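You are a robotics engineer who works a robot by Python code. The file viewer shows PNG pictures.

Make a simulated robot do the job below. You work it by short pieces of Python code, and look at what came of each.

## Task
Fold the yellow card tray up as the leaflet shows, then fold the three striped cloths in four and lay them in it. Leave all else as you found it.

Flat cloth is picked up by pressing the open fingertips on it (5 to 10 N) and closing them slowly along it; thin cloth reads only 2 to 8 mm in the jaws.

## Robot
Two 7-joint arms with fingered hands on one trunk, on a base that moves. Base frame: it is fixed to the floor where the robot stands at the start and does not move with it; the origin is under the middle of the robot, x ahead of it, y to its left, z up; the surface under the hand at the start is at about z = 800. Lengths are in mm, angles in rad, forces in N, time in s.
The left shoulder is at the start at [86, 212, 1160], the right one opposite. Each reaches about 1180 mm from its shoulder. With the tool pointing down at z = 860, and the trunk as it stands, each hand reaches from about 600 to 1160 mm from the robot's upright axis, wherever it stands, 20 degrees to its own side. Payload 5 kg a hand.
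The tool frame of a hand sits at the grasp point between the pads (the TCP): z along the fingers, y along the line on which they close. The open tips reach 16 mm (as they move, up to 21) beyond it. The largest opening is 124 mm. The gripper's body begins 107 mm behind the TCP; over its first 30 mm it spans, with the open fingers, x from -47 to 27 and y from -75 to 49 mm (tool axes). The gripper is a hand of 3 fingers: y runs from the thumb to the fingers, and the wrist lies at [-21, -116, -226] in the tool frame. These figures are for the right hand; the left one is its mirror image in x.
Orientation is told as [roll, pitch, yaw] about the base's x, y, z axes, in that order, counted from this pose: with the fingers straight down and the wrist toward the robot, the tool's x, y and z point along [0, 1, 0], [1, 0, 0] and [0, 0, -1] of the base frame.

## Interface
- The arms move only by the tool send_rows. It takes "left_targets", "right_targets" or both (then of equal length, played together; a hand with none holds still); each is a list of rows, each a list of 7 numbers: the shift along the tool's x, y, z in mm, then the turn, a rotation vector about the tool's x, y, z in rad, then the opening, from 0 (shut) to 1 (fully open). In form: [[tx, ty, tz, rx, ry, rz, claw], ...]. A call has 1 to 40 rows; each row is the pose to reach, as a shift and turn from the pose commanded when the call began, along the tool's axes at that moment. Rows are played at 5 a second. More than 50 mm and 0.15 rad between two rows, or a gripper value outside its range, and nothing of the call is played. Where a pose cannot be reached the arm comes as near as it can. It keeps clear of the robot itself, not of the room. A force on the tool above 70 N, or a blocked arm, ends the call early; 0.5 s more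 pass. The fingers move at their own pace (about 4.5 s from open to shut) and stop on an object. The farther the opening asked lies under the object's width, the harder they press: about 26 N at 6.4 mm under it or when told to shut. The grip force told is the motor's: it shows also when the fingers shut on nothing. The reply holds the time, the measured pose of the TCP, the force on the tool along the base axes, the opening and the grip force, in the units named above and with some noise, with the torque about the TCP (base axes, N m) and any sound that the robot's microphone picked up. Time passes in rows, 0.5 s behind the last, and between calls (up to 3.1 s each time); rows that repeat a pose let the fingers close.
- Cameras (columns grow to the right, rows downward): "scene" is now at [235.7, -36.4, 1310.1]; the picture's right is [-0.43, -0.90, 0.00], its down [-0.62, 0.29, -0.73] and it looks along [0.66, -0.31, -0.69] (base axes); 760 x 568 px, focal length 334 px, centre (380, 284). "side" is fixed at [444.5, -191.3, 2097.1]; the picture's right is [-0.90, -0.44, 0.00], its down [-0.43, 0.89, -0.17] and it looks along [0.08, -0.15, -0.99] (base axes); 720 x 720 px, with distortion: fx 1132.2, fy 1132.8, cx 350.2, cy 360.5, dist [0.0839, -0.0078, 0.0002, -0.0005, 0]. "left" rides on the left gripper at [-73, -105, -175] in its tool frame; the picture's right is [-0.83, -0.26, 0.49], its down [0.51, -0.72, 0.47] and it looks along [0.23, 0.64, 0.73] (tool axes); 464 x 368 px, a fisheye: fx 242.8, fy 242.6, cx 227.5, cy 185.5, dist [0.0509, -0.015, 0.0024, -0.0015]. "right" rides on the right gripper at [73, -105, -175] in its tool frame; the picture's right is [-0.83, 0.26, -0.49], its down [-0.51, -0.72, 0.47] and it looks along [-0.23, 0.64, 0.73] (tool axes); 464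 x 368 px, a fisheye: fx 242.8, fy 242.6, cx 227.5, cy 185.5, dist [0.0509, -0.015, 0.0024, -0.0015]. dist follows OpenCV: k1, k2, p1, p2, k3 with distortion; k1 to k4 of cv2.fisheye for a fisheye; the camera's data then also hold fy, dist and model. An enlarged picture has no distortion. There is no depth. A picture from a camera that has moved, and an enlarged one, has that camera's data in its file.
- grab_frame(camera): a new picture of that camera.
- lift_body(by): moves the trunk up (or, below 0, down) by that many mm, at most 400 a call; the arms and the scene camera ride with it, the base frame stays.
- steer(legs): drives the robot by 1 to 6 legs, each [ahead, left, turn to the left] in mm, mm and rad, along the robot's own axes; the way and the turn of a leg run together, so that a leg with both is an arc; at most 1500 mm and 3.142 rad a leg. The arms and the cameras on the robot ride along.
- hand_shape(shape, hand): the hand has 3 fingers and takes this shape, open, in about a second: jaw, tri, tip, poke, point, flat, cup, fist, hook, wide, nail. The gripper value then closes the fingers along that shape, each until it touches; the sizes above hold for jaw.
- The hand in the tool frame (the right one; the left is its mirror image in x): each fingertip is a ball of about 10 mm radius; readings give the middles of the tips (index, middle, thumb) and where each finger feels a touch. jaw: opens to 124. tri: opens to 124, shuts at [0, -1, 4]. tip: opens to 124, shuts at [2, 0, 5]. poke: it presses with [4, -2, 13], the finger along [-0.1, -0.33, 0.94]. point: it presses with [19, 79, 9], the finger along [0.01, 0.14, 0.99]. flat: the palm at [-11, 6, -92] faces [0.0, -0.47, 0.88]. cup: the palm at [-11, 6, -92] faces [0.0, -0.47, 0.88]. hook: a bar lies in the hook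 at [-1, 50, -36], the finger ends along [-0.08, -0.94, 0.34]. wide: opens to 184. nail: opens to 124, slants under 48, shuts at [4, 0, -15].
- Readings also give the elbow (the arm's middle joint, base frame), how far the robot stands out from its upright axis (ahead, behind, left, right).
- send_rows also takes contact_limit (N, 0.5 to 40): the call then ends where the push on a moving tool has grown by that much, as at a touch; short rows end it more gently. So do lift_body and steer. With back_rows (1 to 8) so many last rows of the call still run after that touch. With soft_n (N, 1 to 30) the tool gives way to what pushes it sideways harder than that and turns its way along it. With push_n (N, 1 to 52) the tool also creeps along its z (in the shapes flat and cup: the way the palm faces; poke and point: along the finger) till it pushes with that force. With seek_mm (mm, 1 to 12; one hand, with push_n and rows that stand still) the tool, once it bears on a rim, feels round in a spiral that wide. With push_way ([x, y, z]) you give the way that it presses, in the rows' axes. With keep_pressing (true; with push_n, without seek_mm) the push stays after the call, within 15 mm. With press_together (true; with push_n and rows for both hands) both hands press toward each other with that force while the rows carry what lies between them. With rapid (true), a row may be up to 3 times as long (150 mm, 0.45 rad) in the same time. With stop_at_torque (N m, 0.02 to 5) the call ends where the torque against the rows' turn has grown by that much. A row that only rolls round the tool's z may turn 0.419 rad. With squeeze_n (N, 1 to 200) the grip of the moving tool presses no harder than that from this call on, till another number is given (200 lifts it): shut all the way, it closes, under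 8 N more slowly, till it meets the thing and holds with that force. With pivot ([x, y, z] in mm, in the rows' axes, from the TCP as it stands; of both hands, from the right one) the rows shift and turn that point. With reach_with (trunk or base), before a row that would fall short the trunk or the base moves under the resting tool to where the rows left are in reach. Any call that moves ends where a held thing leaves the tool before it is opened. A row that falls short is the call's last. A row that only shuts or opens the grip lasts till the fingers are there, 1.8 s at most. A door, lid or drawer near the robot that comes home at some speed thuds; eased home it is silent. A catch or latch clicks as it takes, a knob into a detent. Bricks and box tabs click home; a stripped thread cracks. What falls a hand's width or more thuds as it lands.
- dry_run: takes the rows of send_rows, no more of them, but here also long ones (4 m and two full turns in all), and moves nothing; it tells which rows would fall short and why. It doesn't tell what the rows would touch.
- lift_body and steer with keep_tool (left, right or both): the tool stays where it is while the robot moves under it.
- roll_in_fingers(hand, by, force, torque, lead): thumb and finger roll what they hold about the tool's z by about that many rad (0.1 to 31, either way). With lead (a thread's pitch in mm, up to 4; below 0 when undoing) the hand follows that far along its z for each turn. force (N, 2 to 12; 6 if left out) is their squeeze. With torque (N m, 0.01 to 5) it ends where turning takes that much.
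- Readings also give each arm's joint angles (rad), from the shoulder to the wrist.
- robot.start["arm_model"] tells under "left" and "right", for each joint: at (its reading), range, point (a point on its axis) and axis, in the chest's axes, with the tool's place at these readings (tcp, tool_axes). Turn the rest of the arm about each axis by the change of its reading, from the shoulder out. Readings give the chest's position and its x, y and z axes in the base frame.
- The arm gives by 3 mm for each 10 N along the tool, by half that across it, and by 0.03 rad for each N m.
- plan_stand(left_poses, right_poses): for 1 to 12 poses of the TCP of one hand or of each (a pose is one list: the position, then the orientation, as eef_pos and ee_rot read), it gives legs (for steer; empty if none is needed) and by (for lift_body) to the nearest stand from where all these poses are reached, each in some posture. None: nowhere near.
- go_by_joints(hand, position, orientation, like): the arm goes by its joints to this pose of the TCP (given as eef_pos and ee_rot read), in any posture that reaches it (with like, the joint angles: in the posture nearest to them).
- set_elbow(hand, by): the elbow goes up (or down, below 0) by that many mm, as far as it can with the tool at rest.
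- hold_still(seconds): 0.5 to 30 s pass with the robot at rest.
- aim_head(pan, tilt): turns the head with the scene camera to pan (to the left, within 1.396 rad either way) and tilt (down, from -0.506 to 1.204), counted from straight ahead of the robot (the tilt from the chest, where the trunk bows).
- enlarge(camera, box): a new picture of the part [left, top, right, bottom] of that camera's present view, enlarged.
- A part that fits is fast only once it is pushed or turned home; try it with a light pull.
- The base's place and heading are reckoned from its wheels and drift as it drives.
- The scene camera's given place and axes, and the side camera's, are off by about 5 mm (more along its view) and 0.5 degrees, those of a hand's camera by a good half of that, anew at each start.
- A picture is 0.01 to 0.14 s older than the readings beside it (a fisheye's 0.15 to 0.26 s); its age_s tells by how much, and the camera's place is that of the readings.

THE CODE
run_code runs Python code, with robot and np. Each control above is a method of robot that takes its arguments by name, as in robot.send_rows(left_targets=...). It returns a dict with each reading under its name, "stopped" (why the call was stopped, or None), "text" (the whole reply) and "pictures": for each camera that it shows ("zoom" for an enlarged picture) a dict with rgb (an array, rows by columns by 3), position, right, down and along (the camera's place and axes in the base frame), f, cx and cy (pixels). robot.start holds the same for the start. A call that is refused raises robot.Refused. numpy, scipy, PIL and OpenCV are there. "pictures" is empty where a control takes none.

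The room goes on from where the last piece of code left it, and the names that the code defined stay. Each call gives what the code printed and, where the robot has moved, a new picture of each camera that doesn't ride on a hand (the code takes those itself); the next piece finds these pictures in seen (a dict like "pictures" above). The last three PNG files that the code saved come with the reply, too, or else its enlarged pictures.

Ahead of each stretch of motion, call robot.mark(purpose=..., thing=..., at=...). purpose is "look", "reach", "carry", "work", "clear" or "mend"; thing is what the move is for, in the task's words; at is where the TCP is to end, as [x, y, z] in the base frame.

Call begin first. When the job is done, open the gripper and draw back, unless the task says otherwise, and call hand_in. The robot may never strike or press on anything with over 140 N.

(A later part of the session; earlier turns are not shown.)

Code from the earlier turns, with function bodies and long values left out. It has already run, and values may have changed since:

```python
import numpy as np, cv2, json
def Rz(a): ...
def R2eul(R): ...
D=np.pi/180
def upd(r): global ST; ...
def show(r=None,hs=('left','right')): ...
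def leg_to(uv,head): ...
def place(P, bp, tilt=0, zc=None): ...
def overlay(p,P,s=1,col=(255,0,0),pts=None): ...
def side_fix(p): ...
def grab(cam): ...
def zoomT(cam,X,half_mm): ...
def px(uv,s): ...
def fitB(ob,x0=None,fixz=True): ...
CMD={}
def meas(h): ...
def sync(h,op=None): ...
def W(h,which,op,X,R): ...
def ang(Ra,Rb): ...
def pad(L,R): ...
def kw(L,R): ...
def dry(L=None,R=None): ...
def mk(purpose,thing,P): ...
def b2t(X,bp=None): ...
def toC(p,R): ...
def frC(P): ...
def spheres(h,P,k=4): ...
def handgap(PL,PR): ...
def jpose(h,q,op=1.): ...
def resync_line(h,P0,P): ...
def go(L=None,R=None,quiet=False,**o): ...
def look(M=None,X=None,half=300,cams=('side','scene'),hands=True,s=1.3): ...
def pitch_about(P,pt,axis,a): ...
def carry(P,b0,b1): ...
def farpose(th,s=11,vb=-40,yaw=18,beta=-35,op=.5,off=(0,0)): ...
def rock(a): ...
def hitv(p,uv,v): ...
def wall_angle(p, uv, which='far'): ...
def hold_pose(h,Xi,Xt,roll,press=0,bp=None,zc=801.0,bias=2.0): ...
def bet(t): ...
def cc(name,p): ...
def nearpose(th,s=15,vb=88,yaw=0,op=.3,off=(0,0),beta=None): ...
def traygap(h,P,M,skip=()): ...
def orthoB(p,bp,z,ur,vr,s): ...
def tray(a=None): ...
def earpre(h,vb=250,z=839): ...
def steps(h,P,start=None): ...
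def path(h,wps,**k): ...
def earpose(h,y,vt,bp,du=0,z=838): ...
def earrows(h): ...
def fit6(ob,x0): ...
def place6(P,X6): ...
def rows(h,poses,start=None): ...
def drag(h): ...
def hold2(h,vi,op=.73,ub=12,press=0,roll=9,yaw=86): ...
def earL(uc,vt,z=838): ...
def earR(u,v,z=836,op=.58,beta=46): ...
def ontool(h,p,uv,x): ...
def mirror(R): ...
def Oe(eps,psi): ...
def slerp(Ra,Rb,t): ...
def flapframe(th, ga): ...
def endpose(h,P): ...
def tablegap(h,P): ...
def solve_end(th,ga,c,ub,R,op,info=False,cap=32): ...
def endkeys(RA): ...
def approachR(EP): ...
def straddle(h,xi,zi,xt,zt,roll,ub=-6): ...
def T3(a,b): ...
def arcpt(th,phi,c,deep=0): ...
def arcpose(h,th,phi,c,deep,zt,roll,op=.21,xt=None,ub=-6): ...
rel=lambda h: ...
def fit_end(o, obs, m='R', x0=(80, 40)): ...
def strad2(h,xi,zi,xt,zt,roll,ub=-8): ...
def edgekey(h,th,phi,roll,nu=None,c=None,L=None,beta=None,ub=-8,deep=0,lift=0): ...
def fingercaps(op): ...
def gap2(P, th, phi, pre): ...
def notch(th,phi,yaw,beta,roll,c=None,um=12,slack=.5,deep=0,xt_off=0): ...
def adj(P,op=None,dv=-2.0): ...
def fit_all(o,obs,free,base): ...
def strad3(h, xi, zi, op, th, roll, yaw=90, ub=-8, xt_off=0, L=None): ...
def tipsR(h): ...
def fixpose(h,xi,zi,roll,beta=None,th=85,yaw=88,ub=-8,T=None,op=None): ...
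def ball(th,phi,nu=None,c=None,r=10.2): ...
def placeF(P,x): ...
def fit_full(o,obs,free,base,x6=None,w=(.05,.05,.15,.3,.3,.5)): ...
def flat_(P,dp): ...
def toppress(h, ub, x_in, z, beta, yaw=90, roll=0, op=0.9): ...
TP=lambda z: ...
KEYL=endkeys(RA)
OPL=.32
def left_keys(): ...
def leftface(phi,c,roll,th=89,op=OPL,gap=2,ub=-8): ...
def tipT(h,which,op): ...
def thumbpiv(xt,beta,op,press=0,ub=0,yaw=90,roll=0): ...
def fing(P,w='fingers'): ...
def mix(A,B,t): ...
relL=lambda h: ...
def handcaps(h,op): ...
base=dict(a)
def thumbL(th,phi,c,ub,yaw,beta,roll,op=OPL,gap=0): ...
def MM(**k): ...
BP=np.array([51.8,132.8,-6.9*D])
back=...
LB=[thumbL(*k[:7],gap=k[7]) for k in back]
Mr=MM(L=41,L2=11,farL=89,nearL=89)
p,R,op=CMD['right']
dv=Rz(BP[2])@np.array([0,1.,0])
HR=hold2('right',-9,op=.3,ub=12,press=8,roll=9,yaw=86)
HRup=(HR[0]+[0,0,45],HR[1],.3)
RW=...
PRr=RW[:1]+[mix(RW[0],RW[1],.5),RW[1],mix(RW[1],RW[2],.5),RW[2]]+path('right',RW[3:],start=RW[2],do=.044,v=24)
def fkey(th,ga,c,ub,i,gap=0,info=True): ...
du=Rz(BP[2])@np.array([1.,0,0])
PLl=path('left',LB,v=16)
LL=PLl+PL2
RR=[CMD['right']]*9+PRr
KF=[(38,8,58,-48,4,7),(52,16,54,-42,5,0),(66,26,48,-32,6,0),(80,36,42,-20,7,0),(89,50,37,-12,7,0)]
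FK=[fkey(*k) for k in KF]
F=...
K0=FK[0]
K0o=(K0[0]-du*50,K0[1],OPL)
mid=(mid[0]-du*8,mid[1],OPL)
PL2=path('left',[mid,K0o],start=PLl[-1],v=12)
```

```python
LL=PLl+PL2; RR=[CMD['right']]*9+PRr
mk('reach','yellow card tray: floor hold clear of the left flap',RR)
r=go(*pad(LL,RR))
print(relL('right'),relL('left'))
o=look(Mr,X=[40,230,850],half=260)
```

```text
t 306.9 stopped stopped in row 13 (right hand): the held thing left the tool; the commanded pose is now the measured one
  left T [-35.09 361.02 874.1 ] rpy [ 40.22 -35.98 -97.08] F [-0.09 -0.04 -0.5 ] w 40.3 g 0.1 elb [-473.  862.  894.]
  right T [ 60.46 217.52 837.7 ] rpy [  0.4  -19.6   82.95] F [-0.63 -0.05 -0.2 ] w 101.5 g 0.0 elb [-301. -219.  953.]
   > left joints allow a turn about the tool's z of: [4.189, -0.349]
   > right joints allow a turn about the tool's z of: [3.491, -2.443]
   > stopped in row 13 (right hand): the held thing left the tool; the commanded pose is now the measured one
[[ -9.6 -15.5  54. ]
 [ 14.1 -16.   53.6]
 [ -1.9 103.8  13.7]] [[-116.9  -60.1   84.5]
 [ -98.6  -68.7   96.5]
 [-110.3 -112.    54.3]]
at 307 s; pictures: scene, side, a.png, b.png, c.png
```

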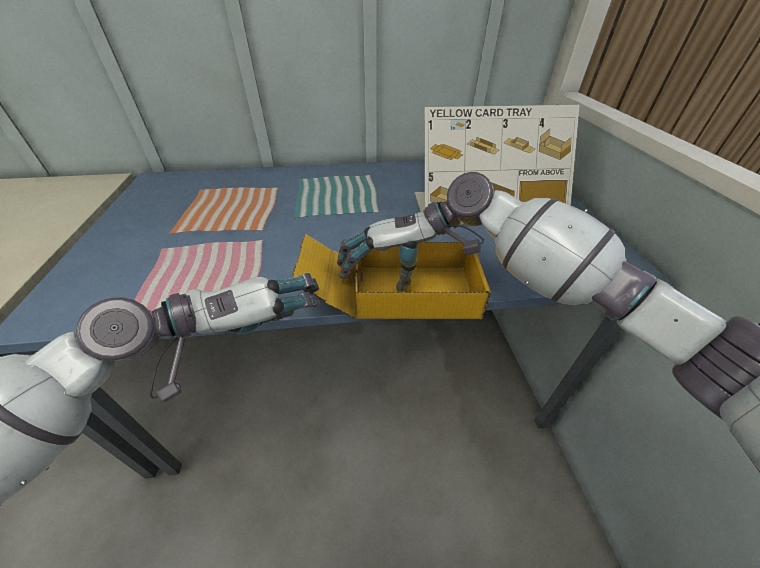

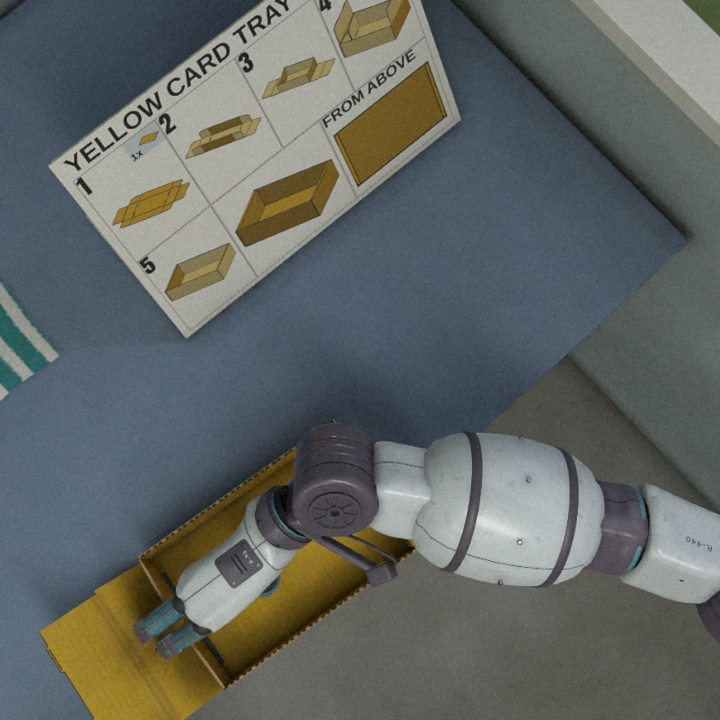

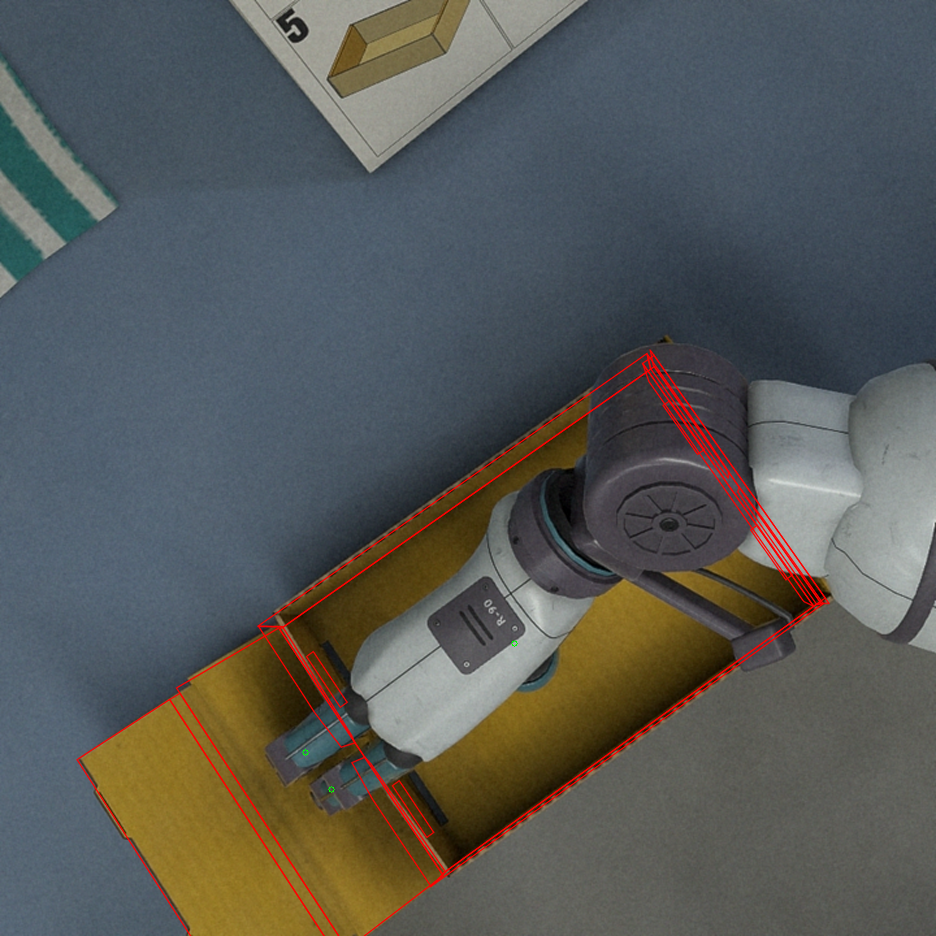

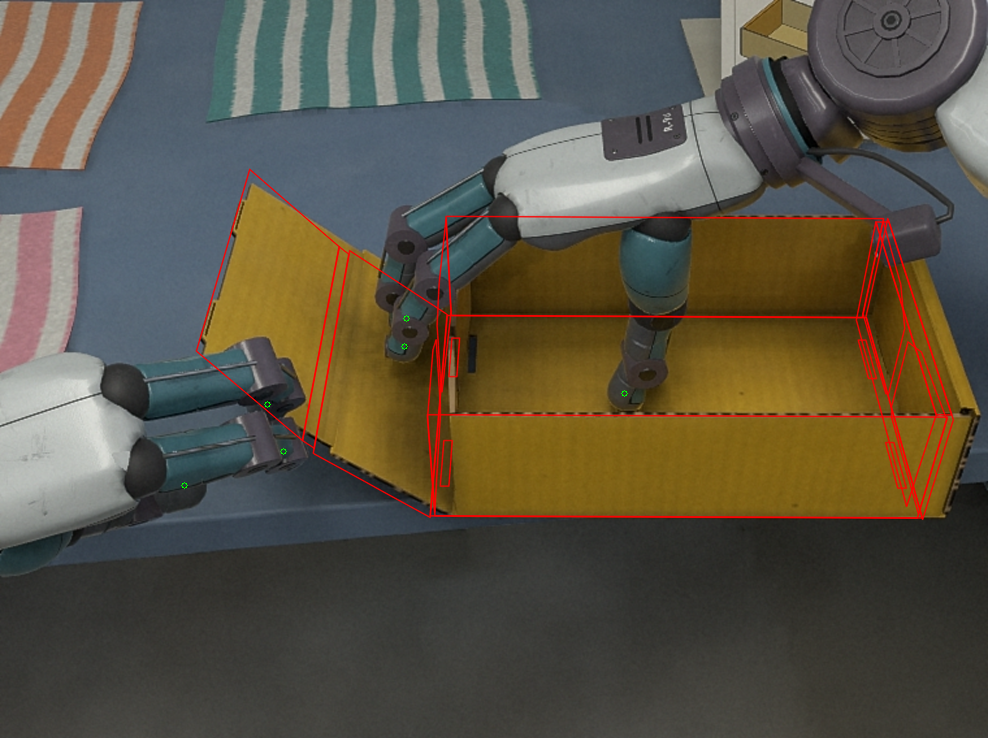

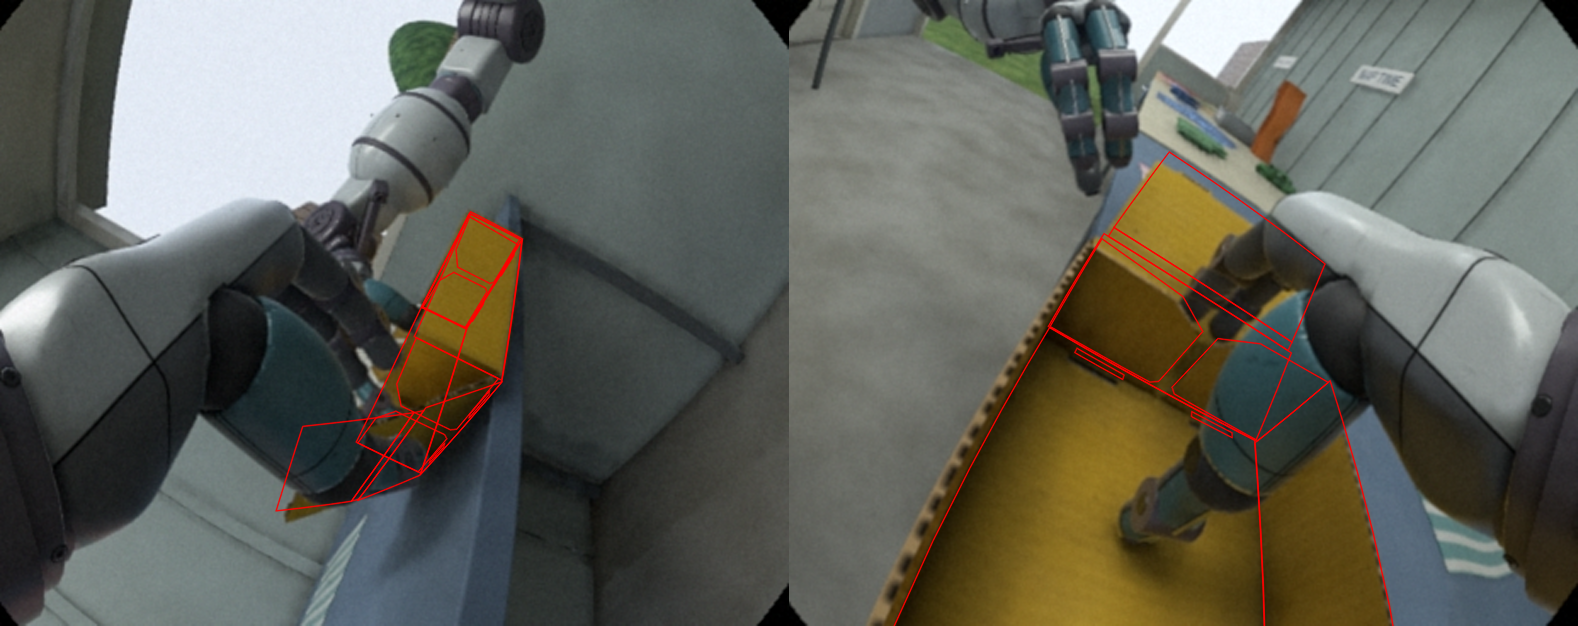

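```python
s=1.3
obs=[('side','far',1,(274,616),s),('side','near',1,(450,873),s),('side','far',2,(665,338),s),
('side','L',1,(190,678),s),('side','Lin',1,(80,760),s),
('scene','near',1,(453,413),s),('scene','near',0,(455,515),s),('scene','near',2,(971,412),s),('scene','near',3,(944,516),s),
('scene','L',1,(362,250),s),('scene','L',2,(330,453),s),('scene','Lin',1,(252,184),s)]
x=fit_full(o,obs,['L','L2'],base,w=(.02,.02,.5,.1,1,1))
BP=np.array([x[0],x[1],x[3]*D]); base.update(L=x[6],L2=x[7],farL=89,nearL=89); M=MM()
print(CMD['right'][0],CMD['left'][0]); sync('right',.82); sync('left',OPL)
du=Rz(BP[2])@np.array([1.,0,0]); dv=Rz(BP[2])@np.array([0,1.,0])
p,R,op=CMD['right']
HR=hold2('right',-9,op=.3,ub=12,press=8,roll=9,yaw=86); HRup=(HR[0]+[0,0,45],HR[1],.3)
RW=[(p+[0,0,28],R,op),(p-dv*12+[0,0,60],R,.76),(p-dv*70+[0,0,62],slerp(R,HR[1],.4),.56),HRup,(HR[0]+[0,0,12],HR[1],.3),HR]
PRr=path('right',RW,do=.044,v=24)
print(len(PRr),[traygap('right',P,M,skip=('floor',))[0] for P in PRr])
KF=[(x[6],x[7],56,-48,4,6),(54,12,53,-42,5,0),(67,22,48,-32,6,0),(80,34,42,-20,7,0),(89,50,37,-12,7,0)]
FK=[fkey(*k) for k in KF]
K0=FK[0]; K0o=(K0[0]-du*48,K0[1],OPL)
mid=mix(CMD['left'],K0o,.5); mid=(mid[0]-du*6,mid[1],OPL)
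PL2=path('left',[mid,K0o,K0],n=len(PRr))
print([traygap('left',P,M)[0] for P in PL2],[tablegap('left',P)[0] for P in PL2])
```

```text
{'u': 50.4, 'v': 121.4, 'z': 2.2, 'yaw': -6.7, 'pitch': -0.0, 'roll': 0.2, 'L': 37.8, 'L2': 4.5} [ 0.6 -1.2 -0.4  0.4 -0.8  1.   0.3  0.5  0.8 -0.  -0.7 -0.8  1.  -1.1  0.7  0.7 -2.1 -0.7  1.2  0.9  0.8  0.8 -0.8 -0.3 -0.  -0.2  1.1  0.  -0.
  0.2]
[ 60.73 218.05 836.99] [-36.02 361.18 874.72]
17 [16.4, 23.3, 34.9, 35.9, 34.7, 37.8, 45.2, 55.0, 59.7, 53.9, 47.0, 40.9, 33.9, 27.4, 22.7, 13.4, 12.6]
 37   4 off 36 middle1 u -53 c 79 g -0 | tips c 48 63 u -57 -39 | thumb u -50 gap 78 r 155 z 823
 54  12 off 22 middle1 u -38 c 77 g -0 | tips c 46 60 u -52 -32 | thumb u -45 gap 58 r 132 z 865
 67  22 off 15 index2 u -42 c 43 g -0 | tips c 43 53 u -42 -22 | thumb u -35 gap 39 r 109 z 880
 80  34 off 16 index2 u -31 c 40 g -0 | tips c 40 44 u -31 -10 | thumb u -23 gap 25 r 89 z 881
 89  50 off 16 index2 u -23 c 37 g -0 | tips c 37 37 u -23 -2 | thumb u -15 gap 10 r 74 z 873
[19.4, 16.0, 12.8, 11.4, 12.1, 14.3, 15.3, 15.7, 16.6, 15.6, 13.0, 9.9, 7.6, 6.0, 5.6, 4.9, 4.4] [51.3, 48.4, 44.7, 40.9, 37.1, 32.8, 27.3, 21.6, 16.4, 13.1, 11.2, 10.4, 10.4, 10.4, 10.4, 10.4, 10.4]
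at 307 s; pictures: none, as the robot has not moved
```

```python
mk('reach','yellow card tray: floor hold, left fingers under the flap',PRr)
r=go(PL2,PRr)
print(relL('right'),relL('left'))
o=look(M,X=[40,230,850],half=260)
```

```text
t 310.8 stopped None
  left T [ 29.52 412.65 840.5 ] rpy [ 40.51 -36.21 -98.34] F [-0.29 -0.34 -0.3 ] w 40.3 g 0.2 elb [-460.  831.  863.]
  right T [ 63.68  82.2  817.5 ] rpy [-9.11  0.   79.4 ] F [-2.73 -0.73 15.3 ] w 36.8 g 0.0 elb [-335. -279. 1003.]
   > right_touch: [[12.9, 25.2, 14.7], -, [4.8, -34.2, 15.8]]
   > left joints allow a turn about the tool's z of: [4.189, -1.745]
   > right joints allow a turn about the tool's z of: [3.316, -2.618]
[[ 11.8 139.6  12.9]
 [ 35.5 138.   15. ]
 [ 16.4 194.6  14.7]] [[ -58.6 -130.9   51. ]
 [ -40.2 -139.2   63.1]
 [ -50.8 -182.6   20.6]]
at 311 s; pictures: scene, side, a.png, b.png, c.png
```

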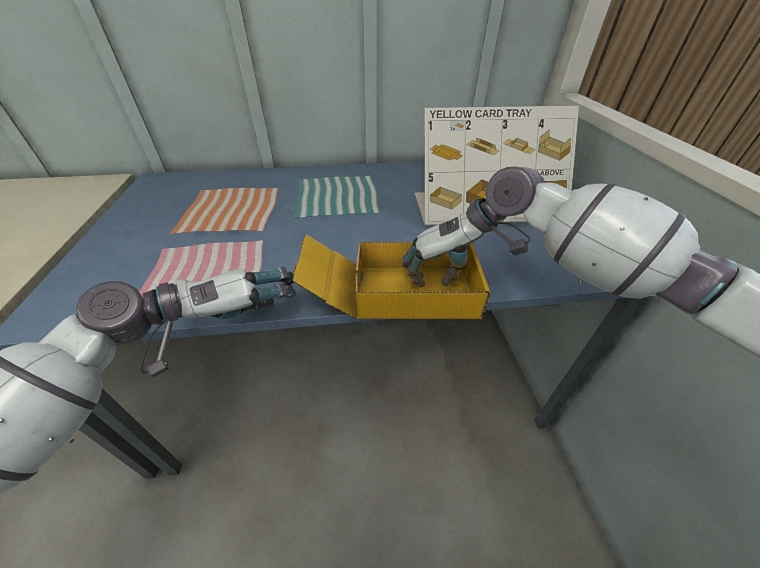

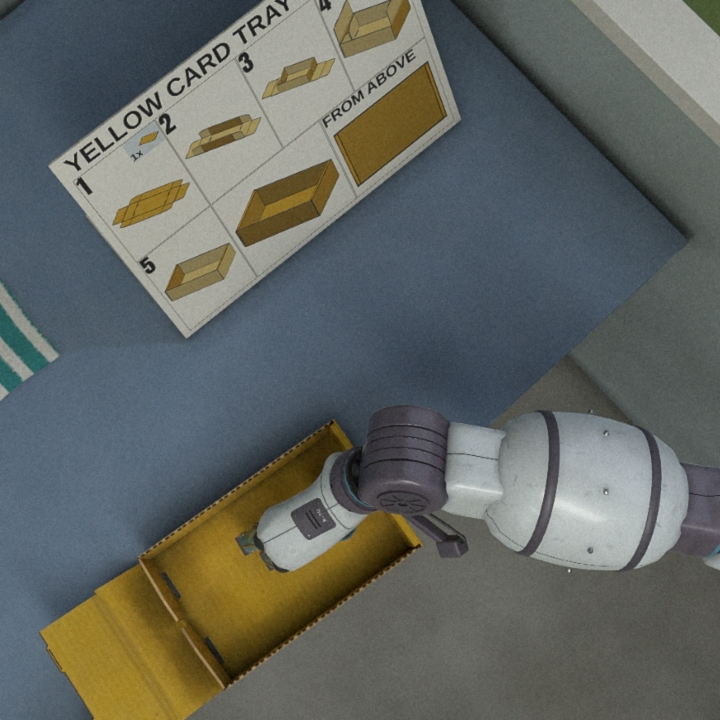

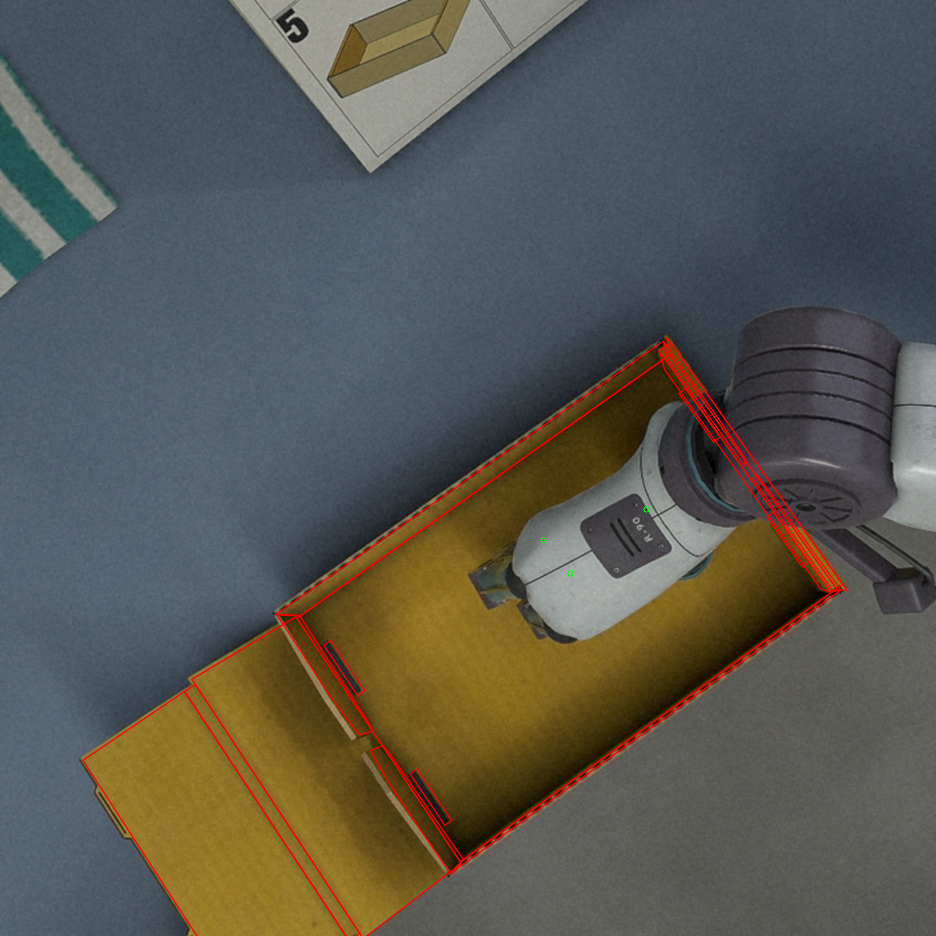

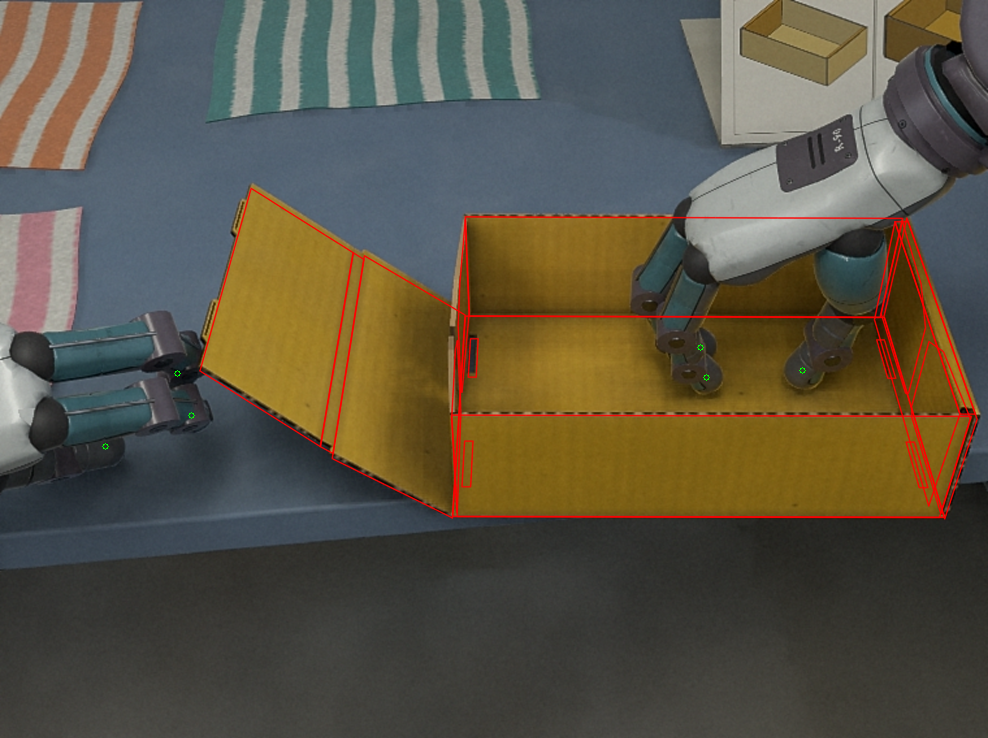

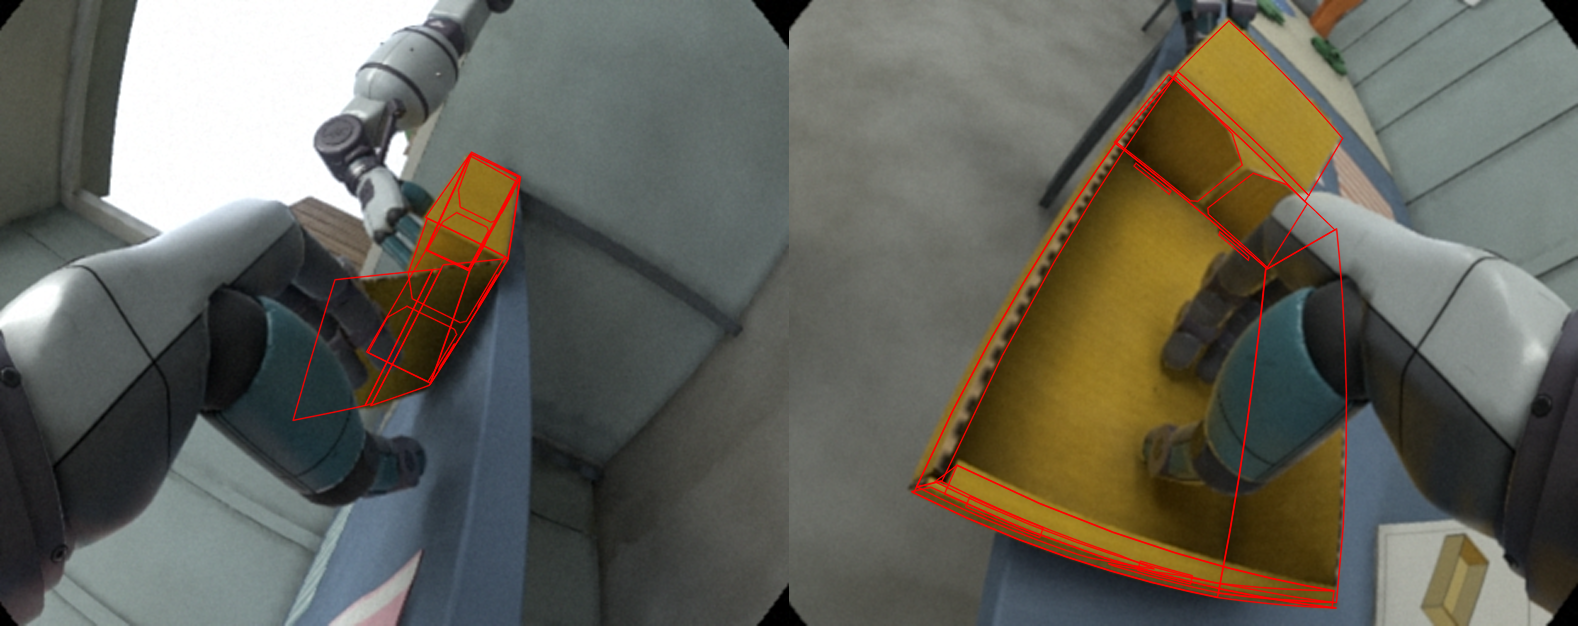

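```python
PLl=path('left',FK[1:4],v=16); print(len(PLl))
mk('work','yellow card tray: left end wall up',PLl)
r=go(PLl,None)
print(relL('right'),relL('left'))
o=look(MM(L=80,L2=34),X=[40,230,850],half=220)
```

```text
12
t 313.7 stopped None
  left T [ 43.05 284.24 906.3 ] rpy [ 29.28 -44.98 -96.9 ] F [-0.59  1.38  0.1 ] w 38.3 g 0.0 elb [-369.  774.  866.]
  right T [ 63.43  81.01 818.2 ] rpy [-9.11 -0.4  79.57] F [-2.24 -5.96 16.  ] w 38.3 g 0.0 elb [-335. -280. 1002.]
   > left_touch: [[-13.0, 30.1, 17.0], -, -]
   > right_touch: [[13.9, 31.1, 16.4], -, -]
   > left joints allow a turn about the tool's z of: [2.618, -0.524]
[[ 12.8 135.8  12.6]
 [ 35.3 139.1  15.9]
 [ 16.5 195.8  13.7]] [[-31.   -7.3 121.5]
 [-11.1 -13.9 130.2]
 [-23.5 -52.9  82.6]]
at 314 s; pictures: scene, side, a.png, b.png, c.png
```

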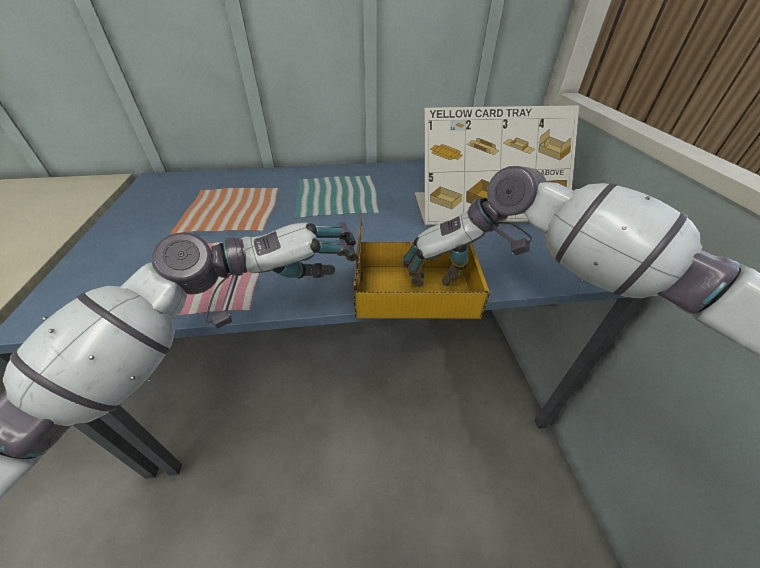

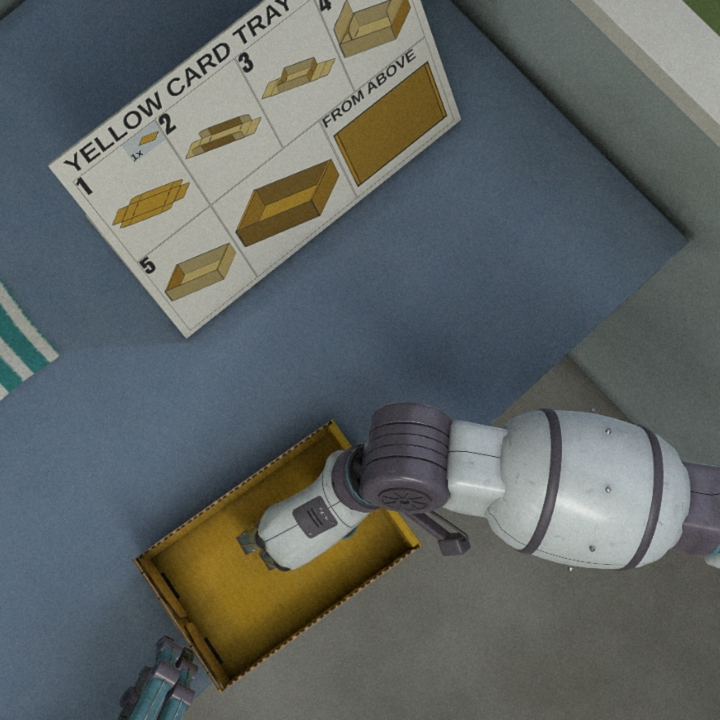

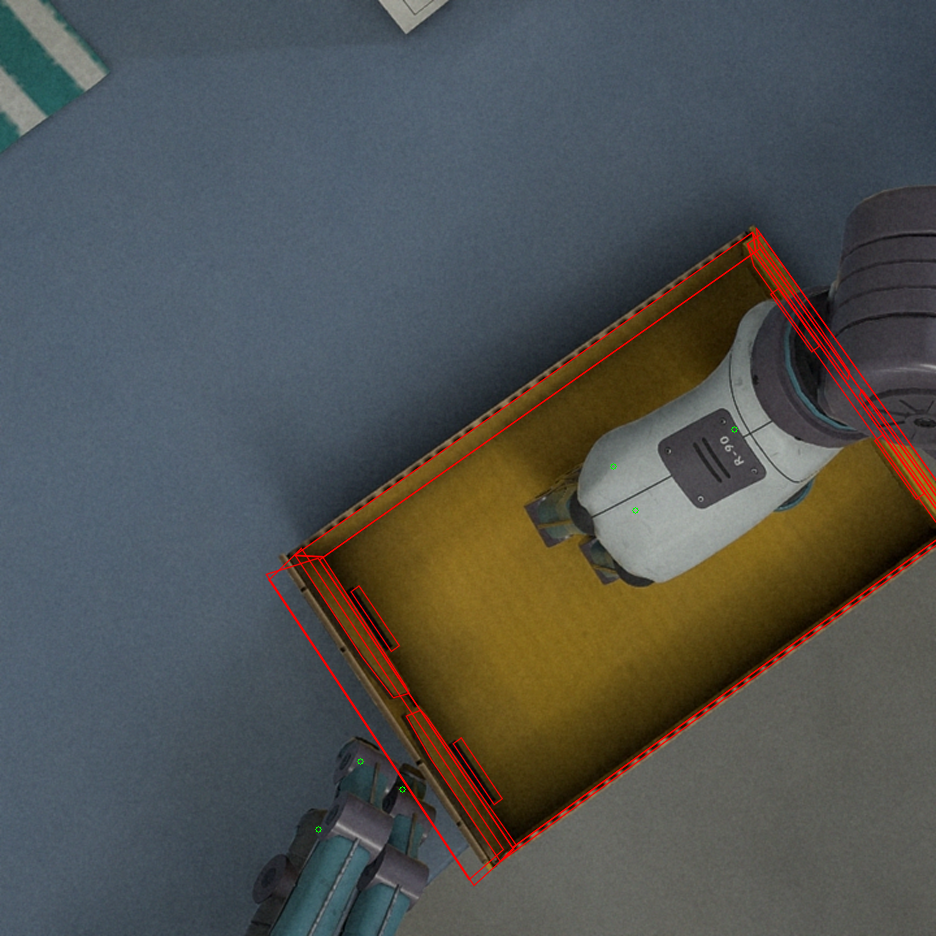

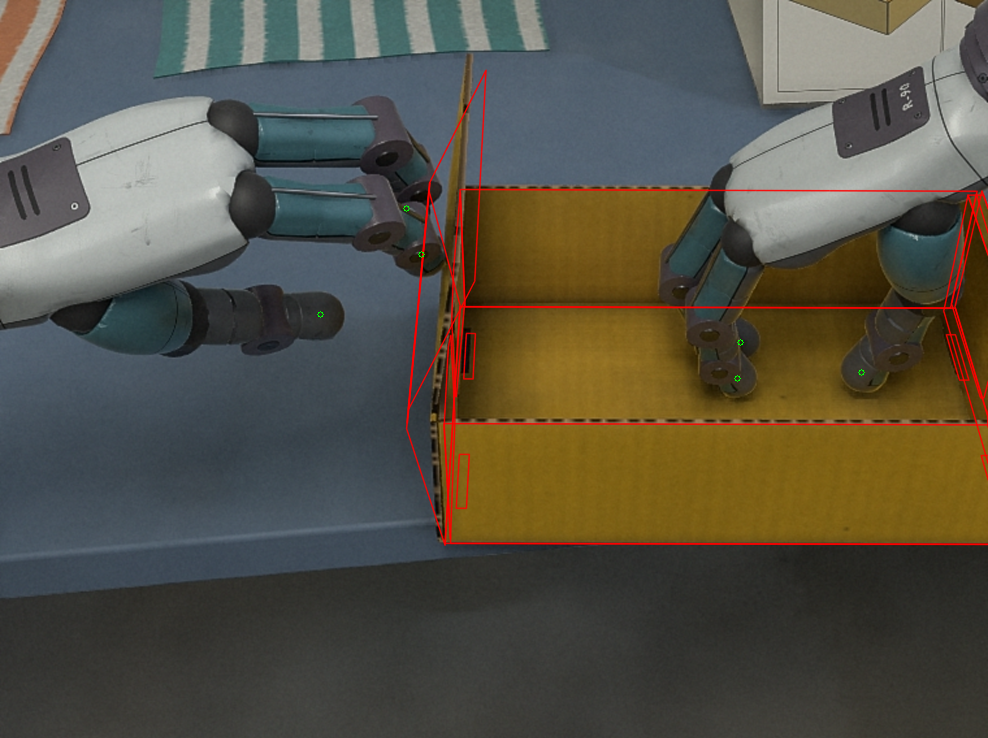

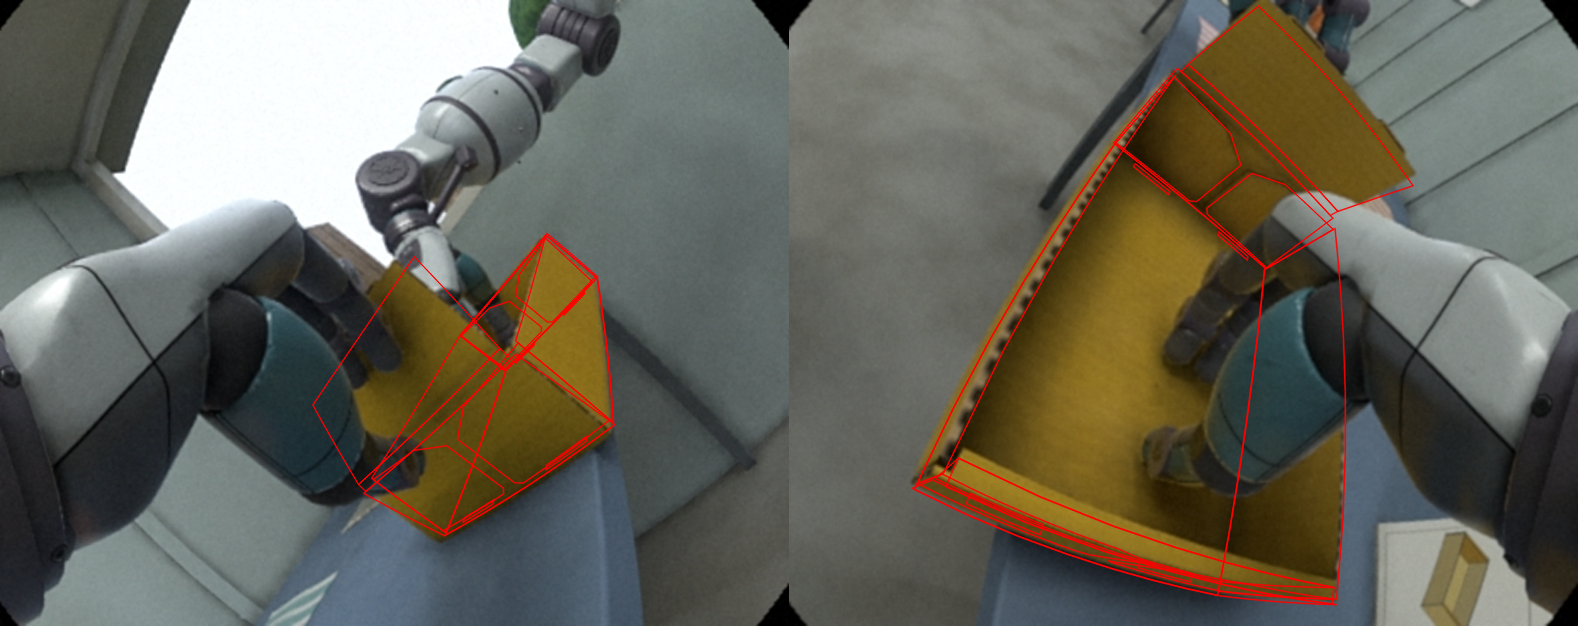

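```python
BP=np.array([50.4,122.4,-6.7*D])
FK4=fkey(89,44,38,-16,7)
F=[leftface(157,35,-26,ub=-14),leftface(180,35,-21,ub=-11),leftface(200,38,-17),leftface(215,43,-13), strad3('left',*ball(89,228,c=48,r=10),OPL,89,-10,xt_off=3)]
p,R=meas('right'); RH=(p,R,.3)
print([handgap(P,RH)[0] for P in F])
PLl=path('left',[FK4]+F[:3],v=10,w=.08); print(len(PLl))
mk('work','yellow card tray: left inner flap over the ears',PLl)
r=go(PLl,None)
print(relL('right'),relL('left'))
o=look(MM(L=89,L2=111),X=[40,200,850],half=200)
```

```text
89  44 off 16 index2 u -27 c 38 g -0 | tips c 38 38 u -27 -6 | thumb u -19 gap 14 r 76 z 875
index 30.730394550144396 103.08005389110875 beta 46.6 thumb [ -6.7 -14.1  62.8] op 0.32
index 38.982793812327174 89.33826011507301 beta 32.2 thumb [ -3.3 -14.1  60.9] op 0.32
index 44.30238188419756 74.68400729651822 beta 17.6 thumb [ -0.  -14.1  60.1] op 0.32
index 46.880959980808406 60.85680419139466 beta 4.0 thumb [  0.2 -13.2  59.8] op 0.32
index 45.99696827541999 47.427125993881354 beta 3.6 thumb [  0.4 -14.1  46.4] op 0.32
[np.float64(76.0), np.float64(61.0), np.float64(42.2), np.float64(28.0), np.float64(23.1)]
13
t 316.8 stopped None
  left T [ 61.2  237.95 874.9 ] rpy [ 17.02 -17.88 -96.79] F [-0.85 -0.04  1.4 ] w 38.3 g 0.2 elb [-260.  736.  964.]
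  right T [ 64.17  82.08 818.9 ] rpy [-9.22 -0.63 79.34] F [-0.17 -2.14 17.3 ] w 36.2 g 0.0 elb [-335. -280. 1002.]
   > left_touch: [[-12.0, 29.0, 16.7], -, -]
   > right_touch: [[13.9, 30.3, 16.6], -, -]
   > left joints allow a turn about the tool's z of: [2.443, -2.618]
[[ 12.4 138.   11.9]
 [ 36.2 139.1  16.7]
 [ 17.1 195.7  14.2]] [[ -8.9  40.1  77.1]
 [ 12.8  40.6  84.4]
 [ -0.6 -16.7  62.5]]
at 317 s; pictures: scene, side, a.png, b.png, c.png
```

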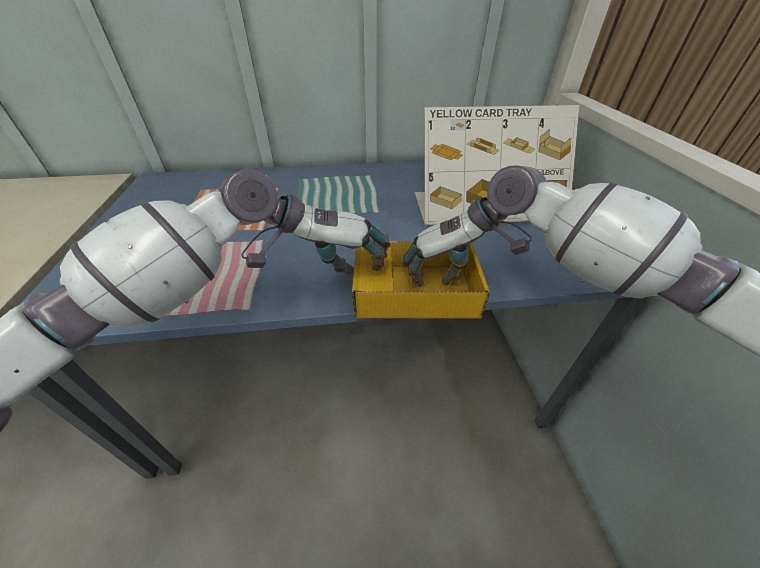

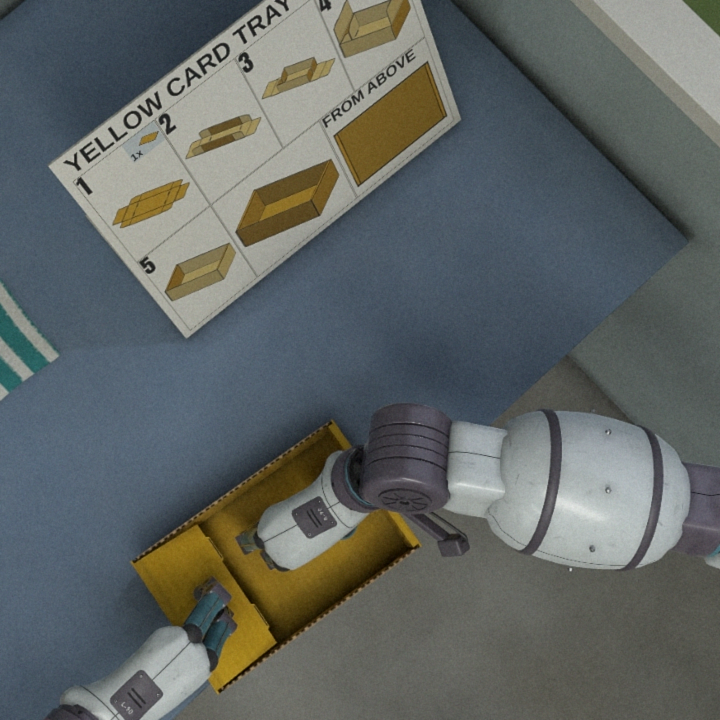

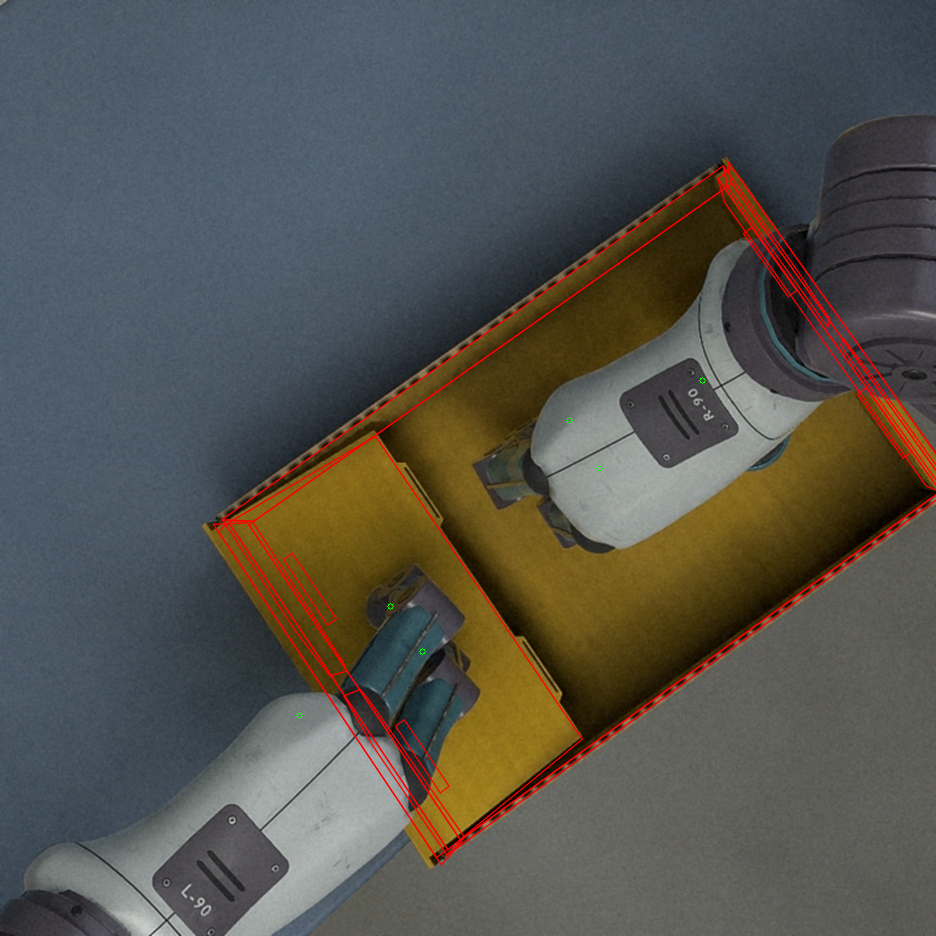

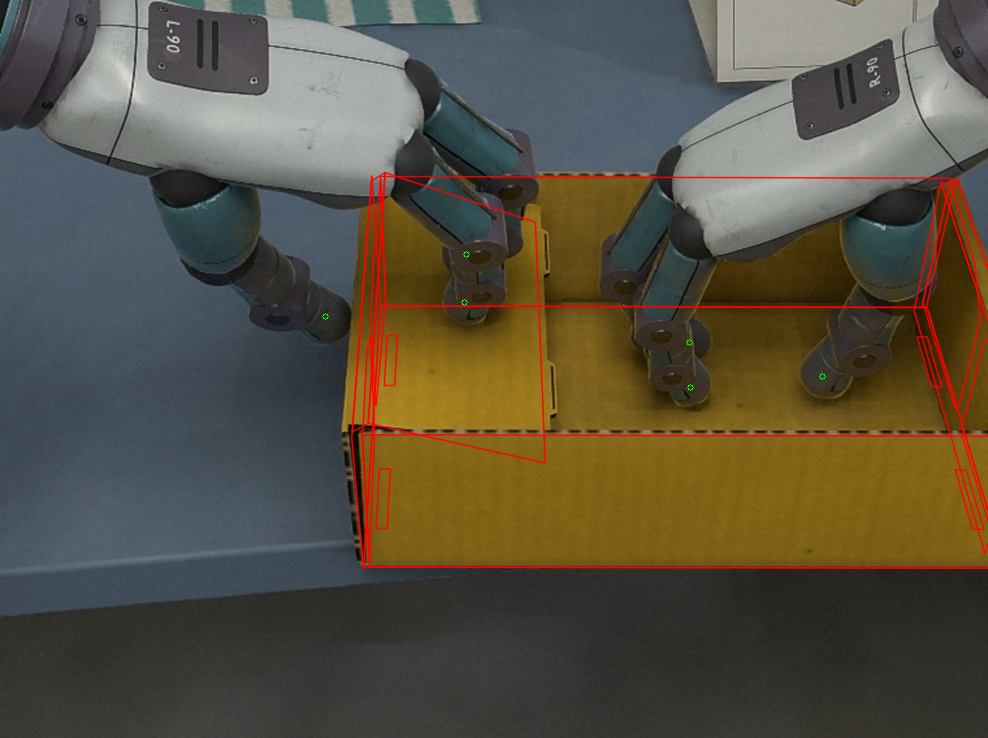

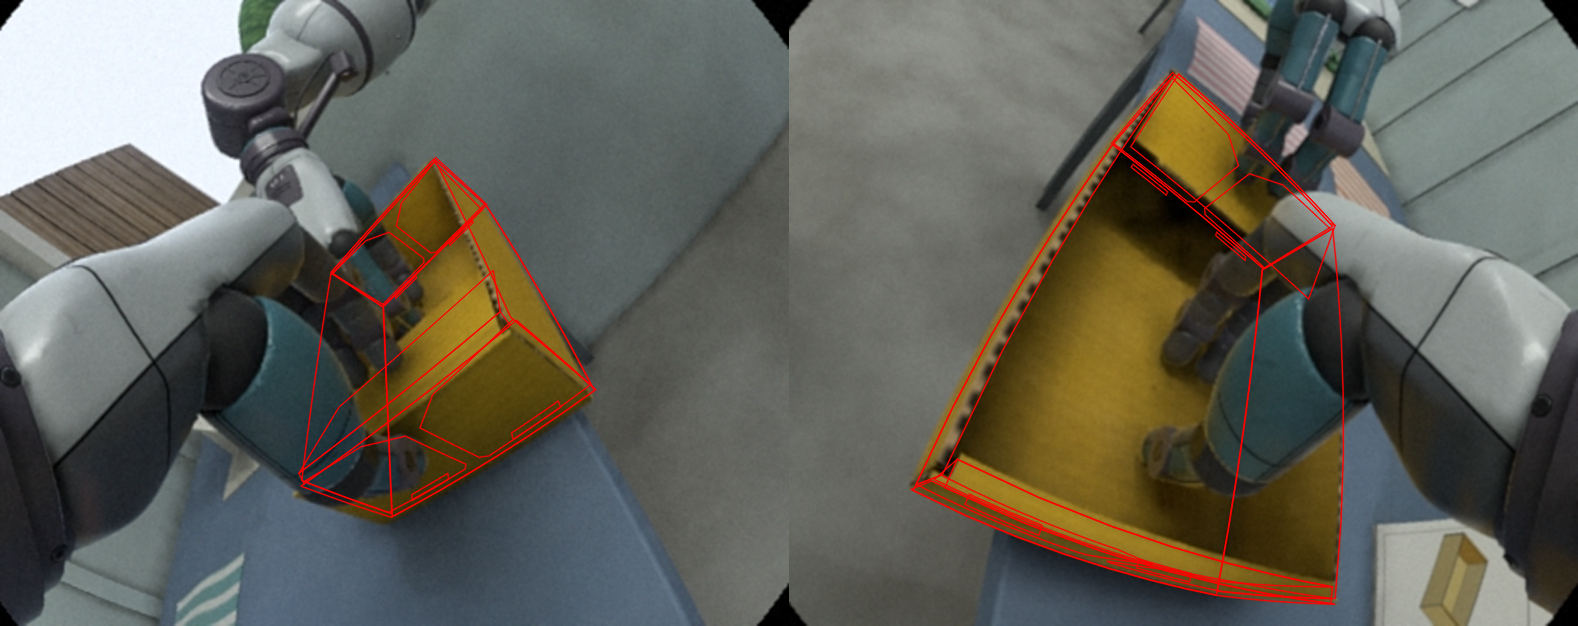

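```python
F3=leftface(215,43,-13,gap=0); F4=strad3('left',*ball(89,228,c=48,r=10),OPL,89,-10,xt_off=0.5)
PLl=path('left',[F3,F4],v=7,w=.06); print(len(PLl))
mk('work','yellow card tray: left inner flap down',PLl)
r=go(PLl,None)
print(relL('right'),relL('left'))
o=look(MM(L=89,L2=139),X=[40,200,850],half=180)
```

```text
index 46.880959980808406 60.85680419139466 beta 15.4 thumb [  0.2 -11.8  48. ] op 0.32
index 45.99696827541999 47.427125993881354 beta 17.6 thumb [  0.4 -12.1  31.9] op 0.32
6
t 318.6 stopped None
  left T [ 62.85 235.61 847.5 ] rpy [ 10.03 -17.93 -96.67] F [-0.93 -0.62  3.6 ] w 39.4 g 0.0 elb [-252.  716.  956.]
  right T [ 63.81  82.15 818.1 ] rpy [-9.11 -0.52 79.34] F [-0.64 -1.04 15.6 ] w 38.0 g 0.1 elb [-335. -280. 1001.]
   > left_touch: [[-8.5, 23.5, 8.6], -, -]
   > right_touch: [[13.5, 30.4, 15.9], -, -]
   > left joints allow a turn about the tool's z of: [2.269, -2.618]
[[ 12.5 137.2  12.6]
 [ 35.8 139.1  15.8]
 [ 16.8 195.7  13.5]] [[ -9.   45.1  50.4]
 [ 14.7  43.3  55.2]
 [  0.8 -14.4  34.8]]
at 319 s; pictures: scene, side, a.png, b.png, c.png
```

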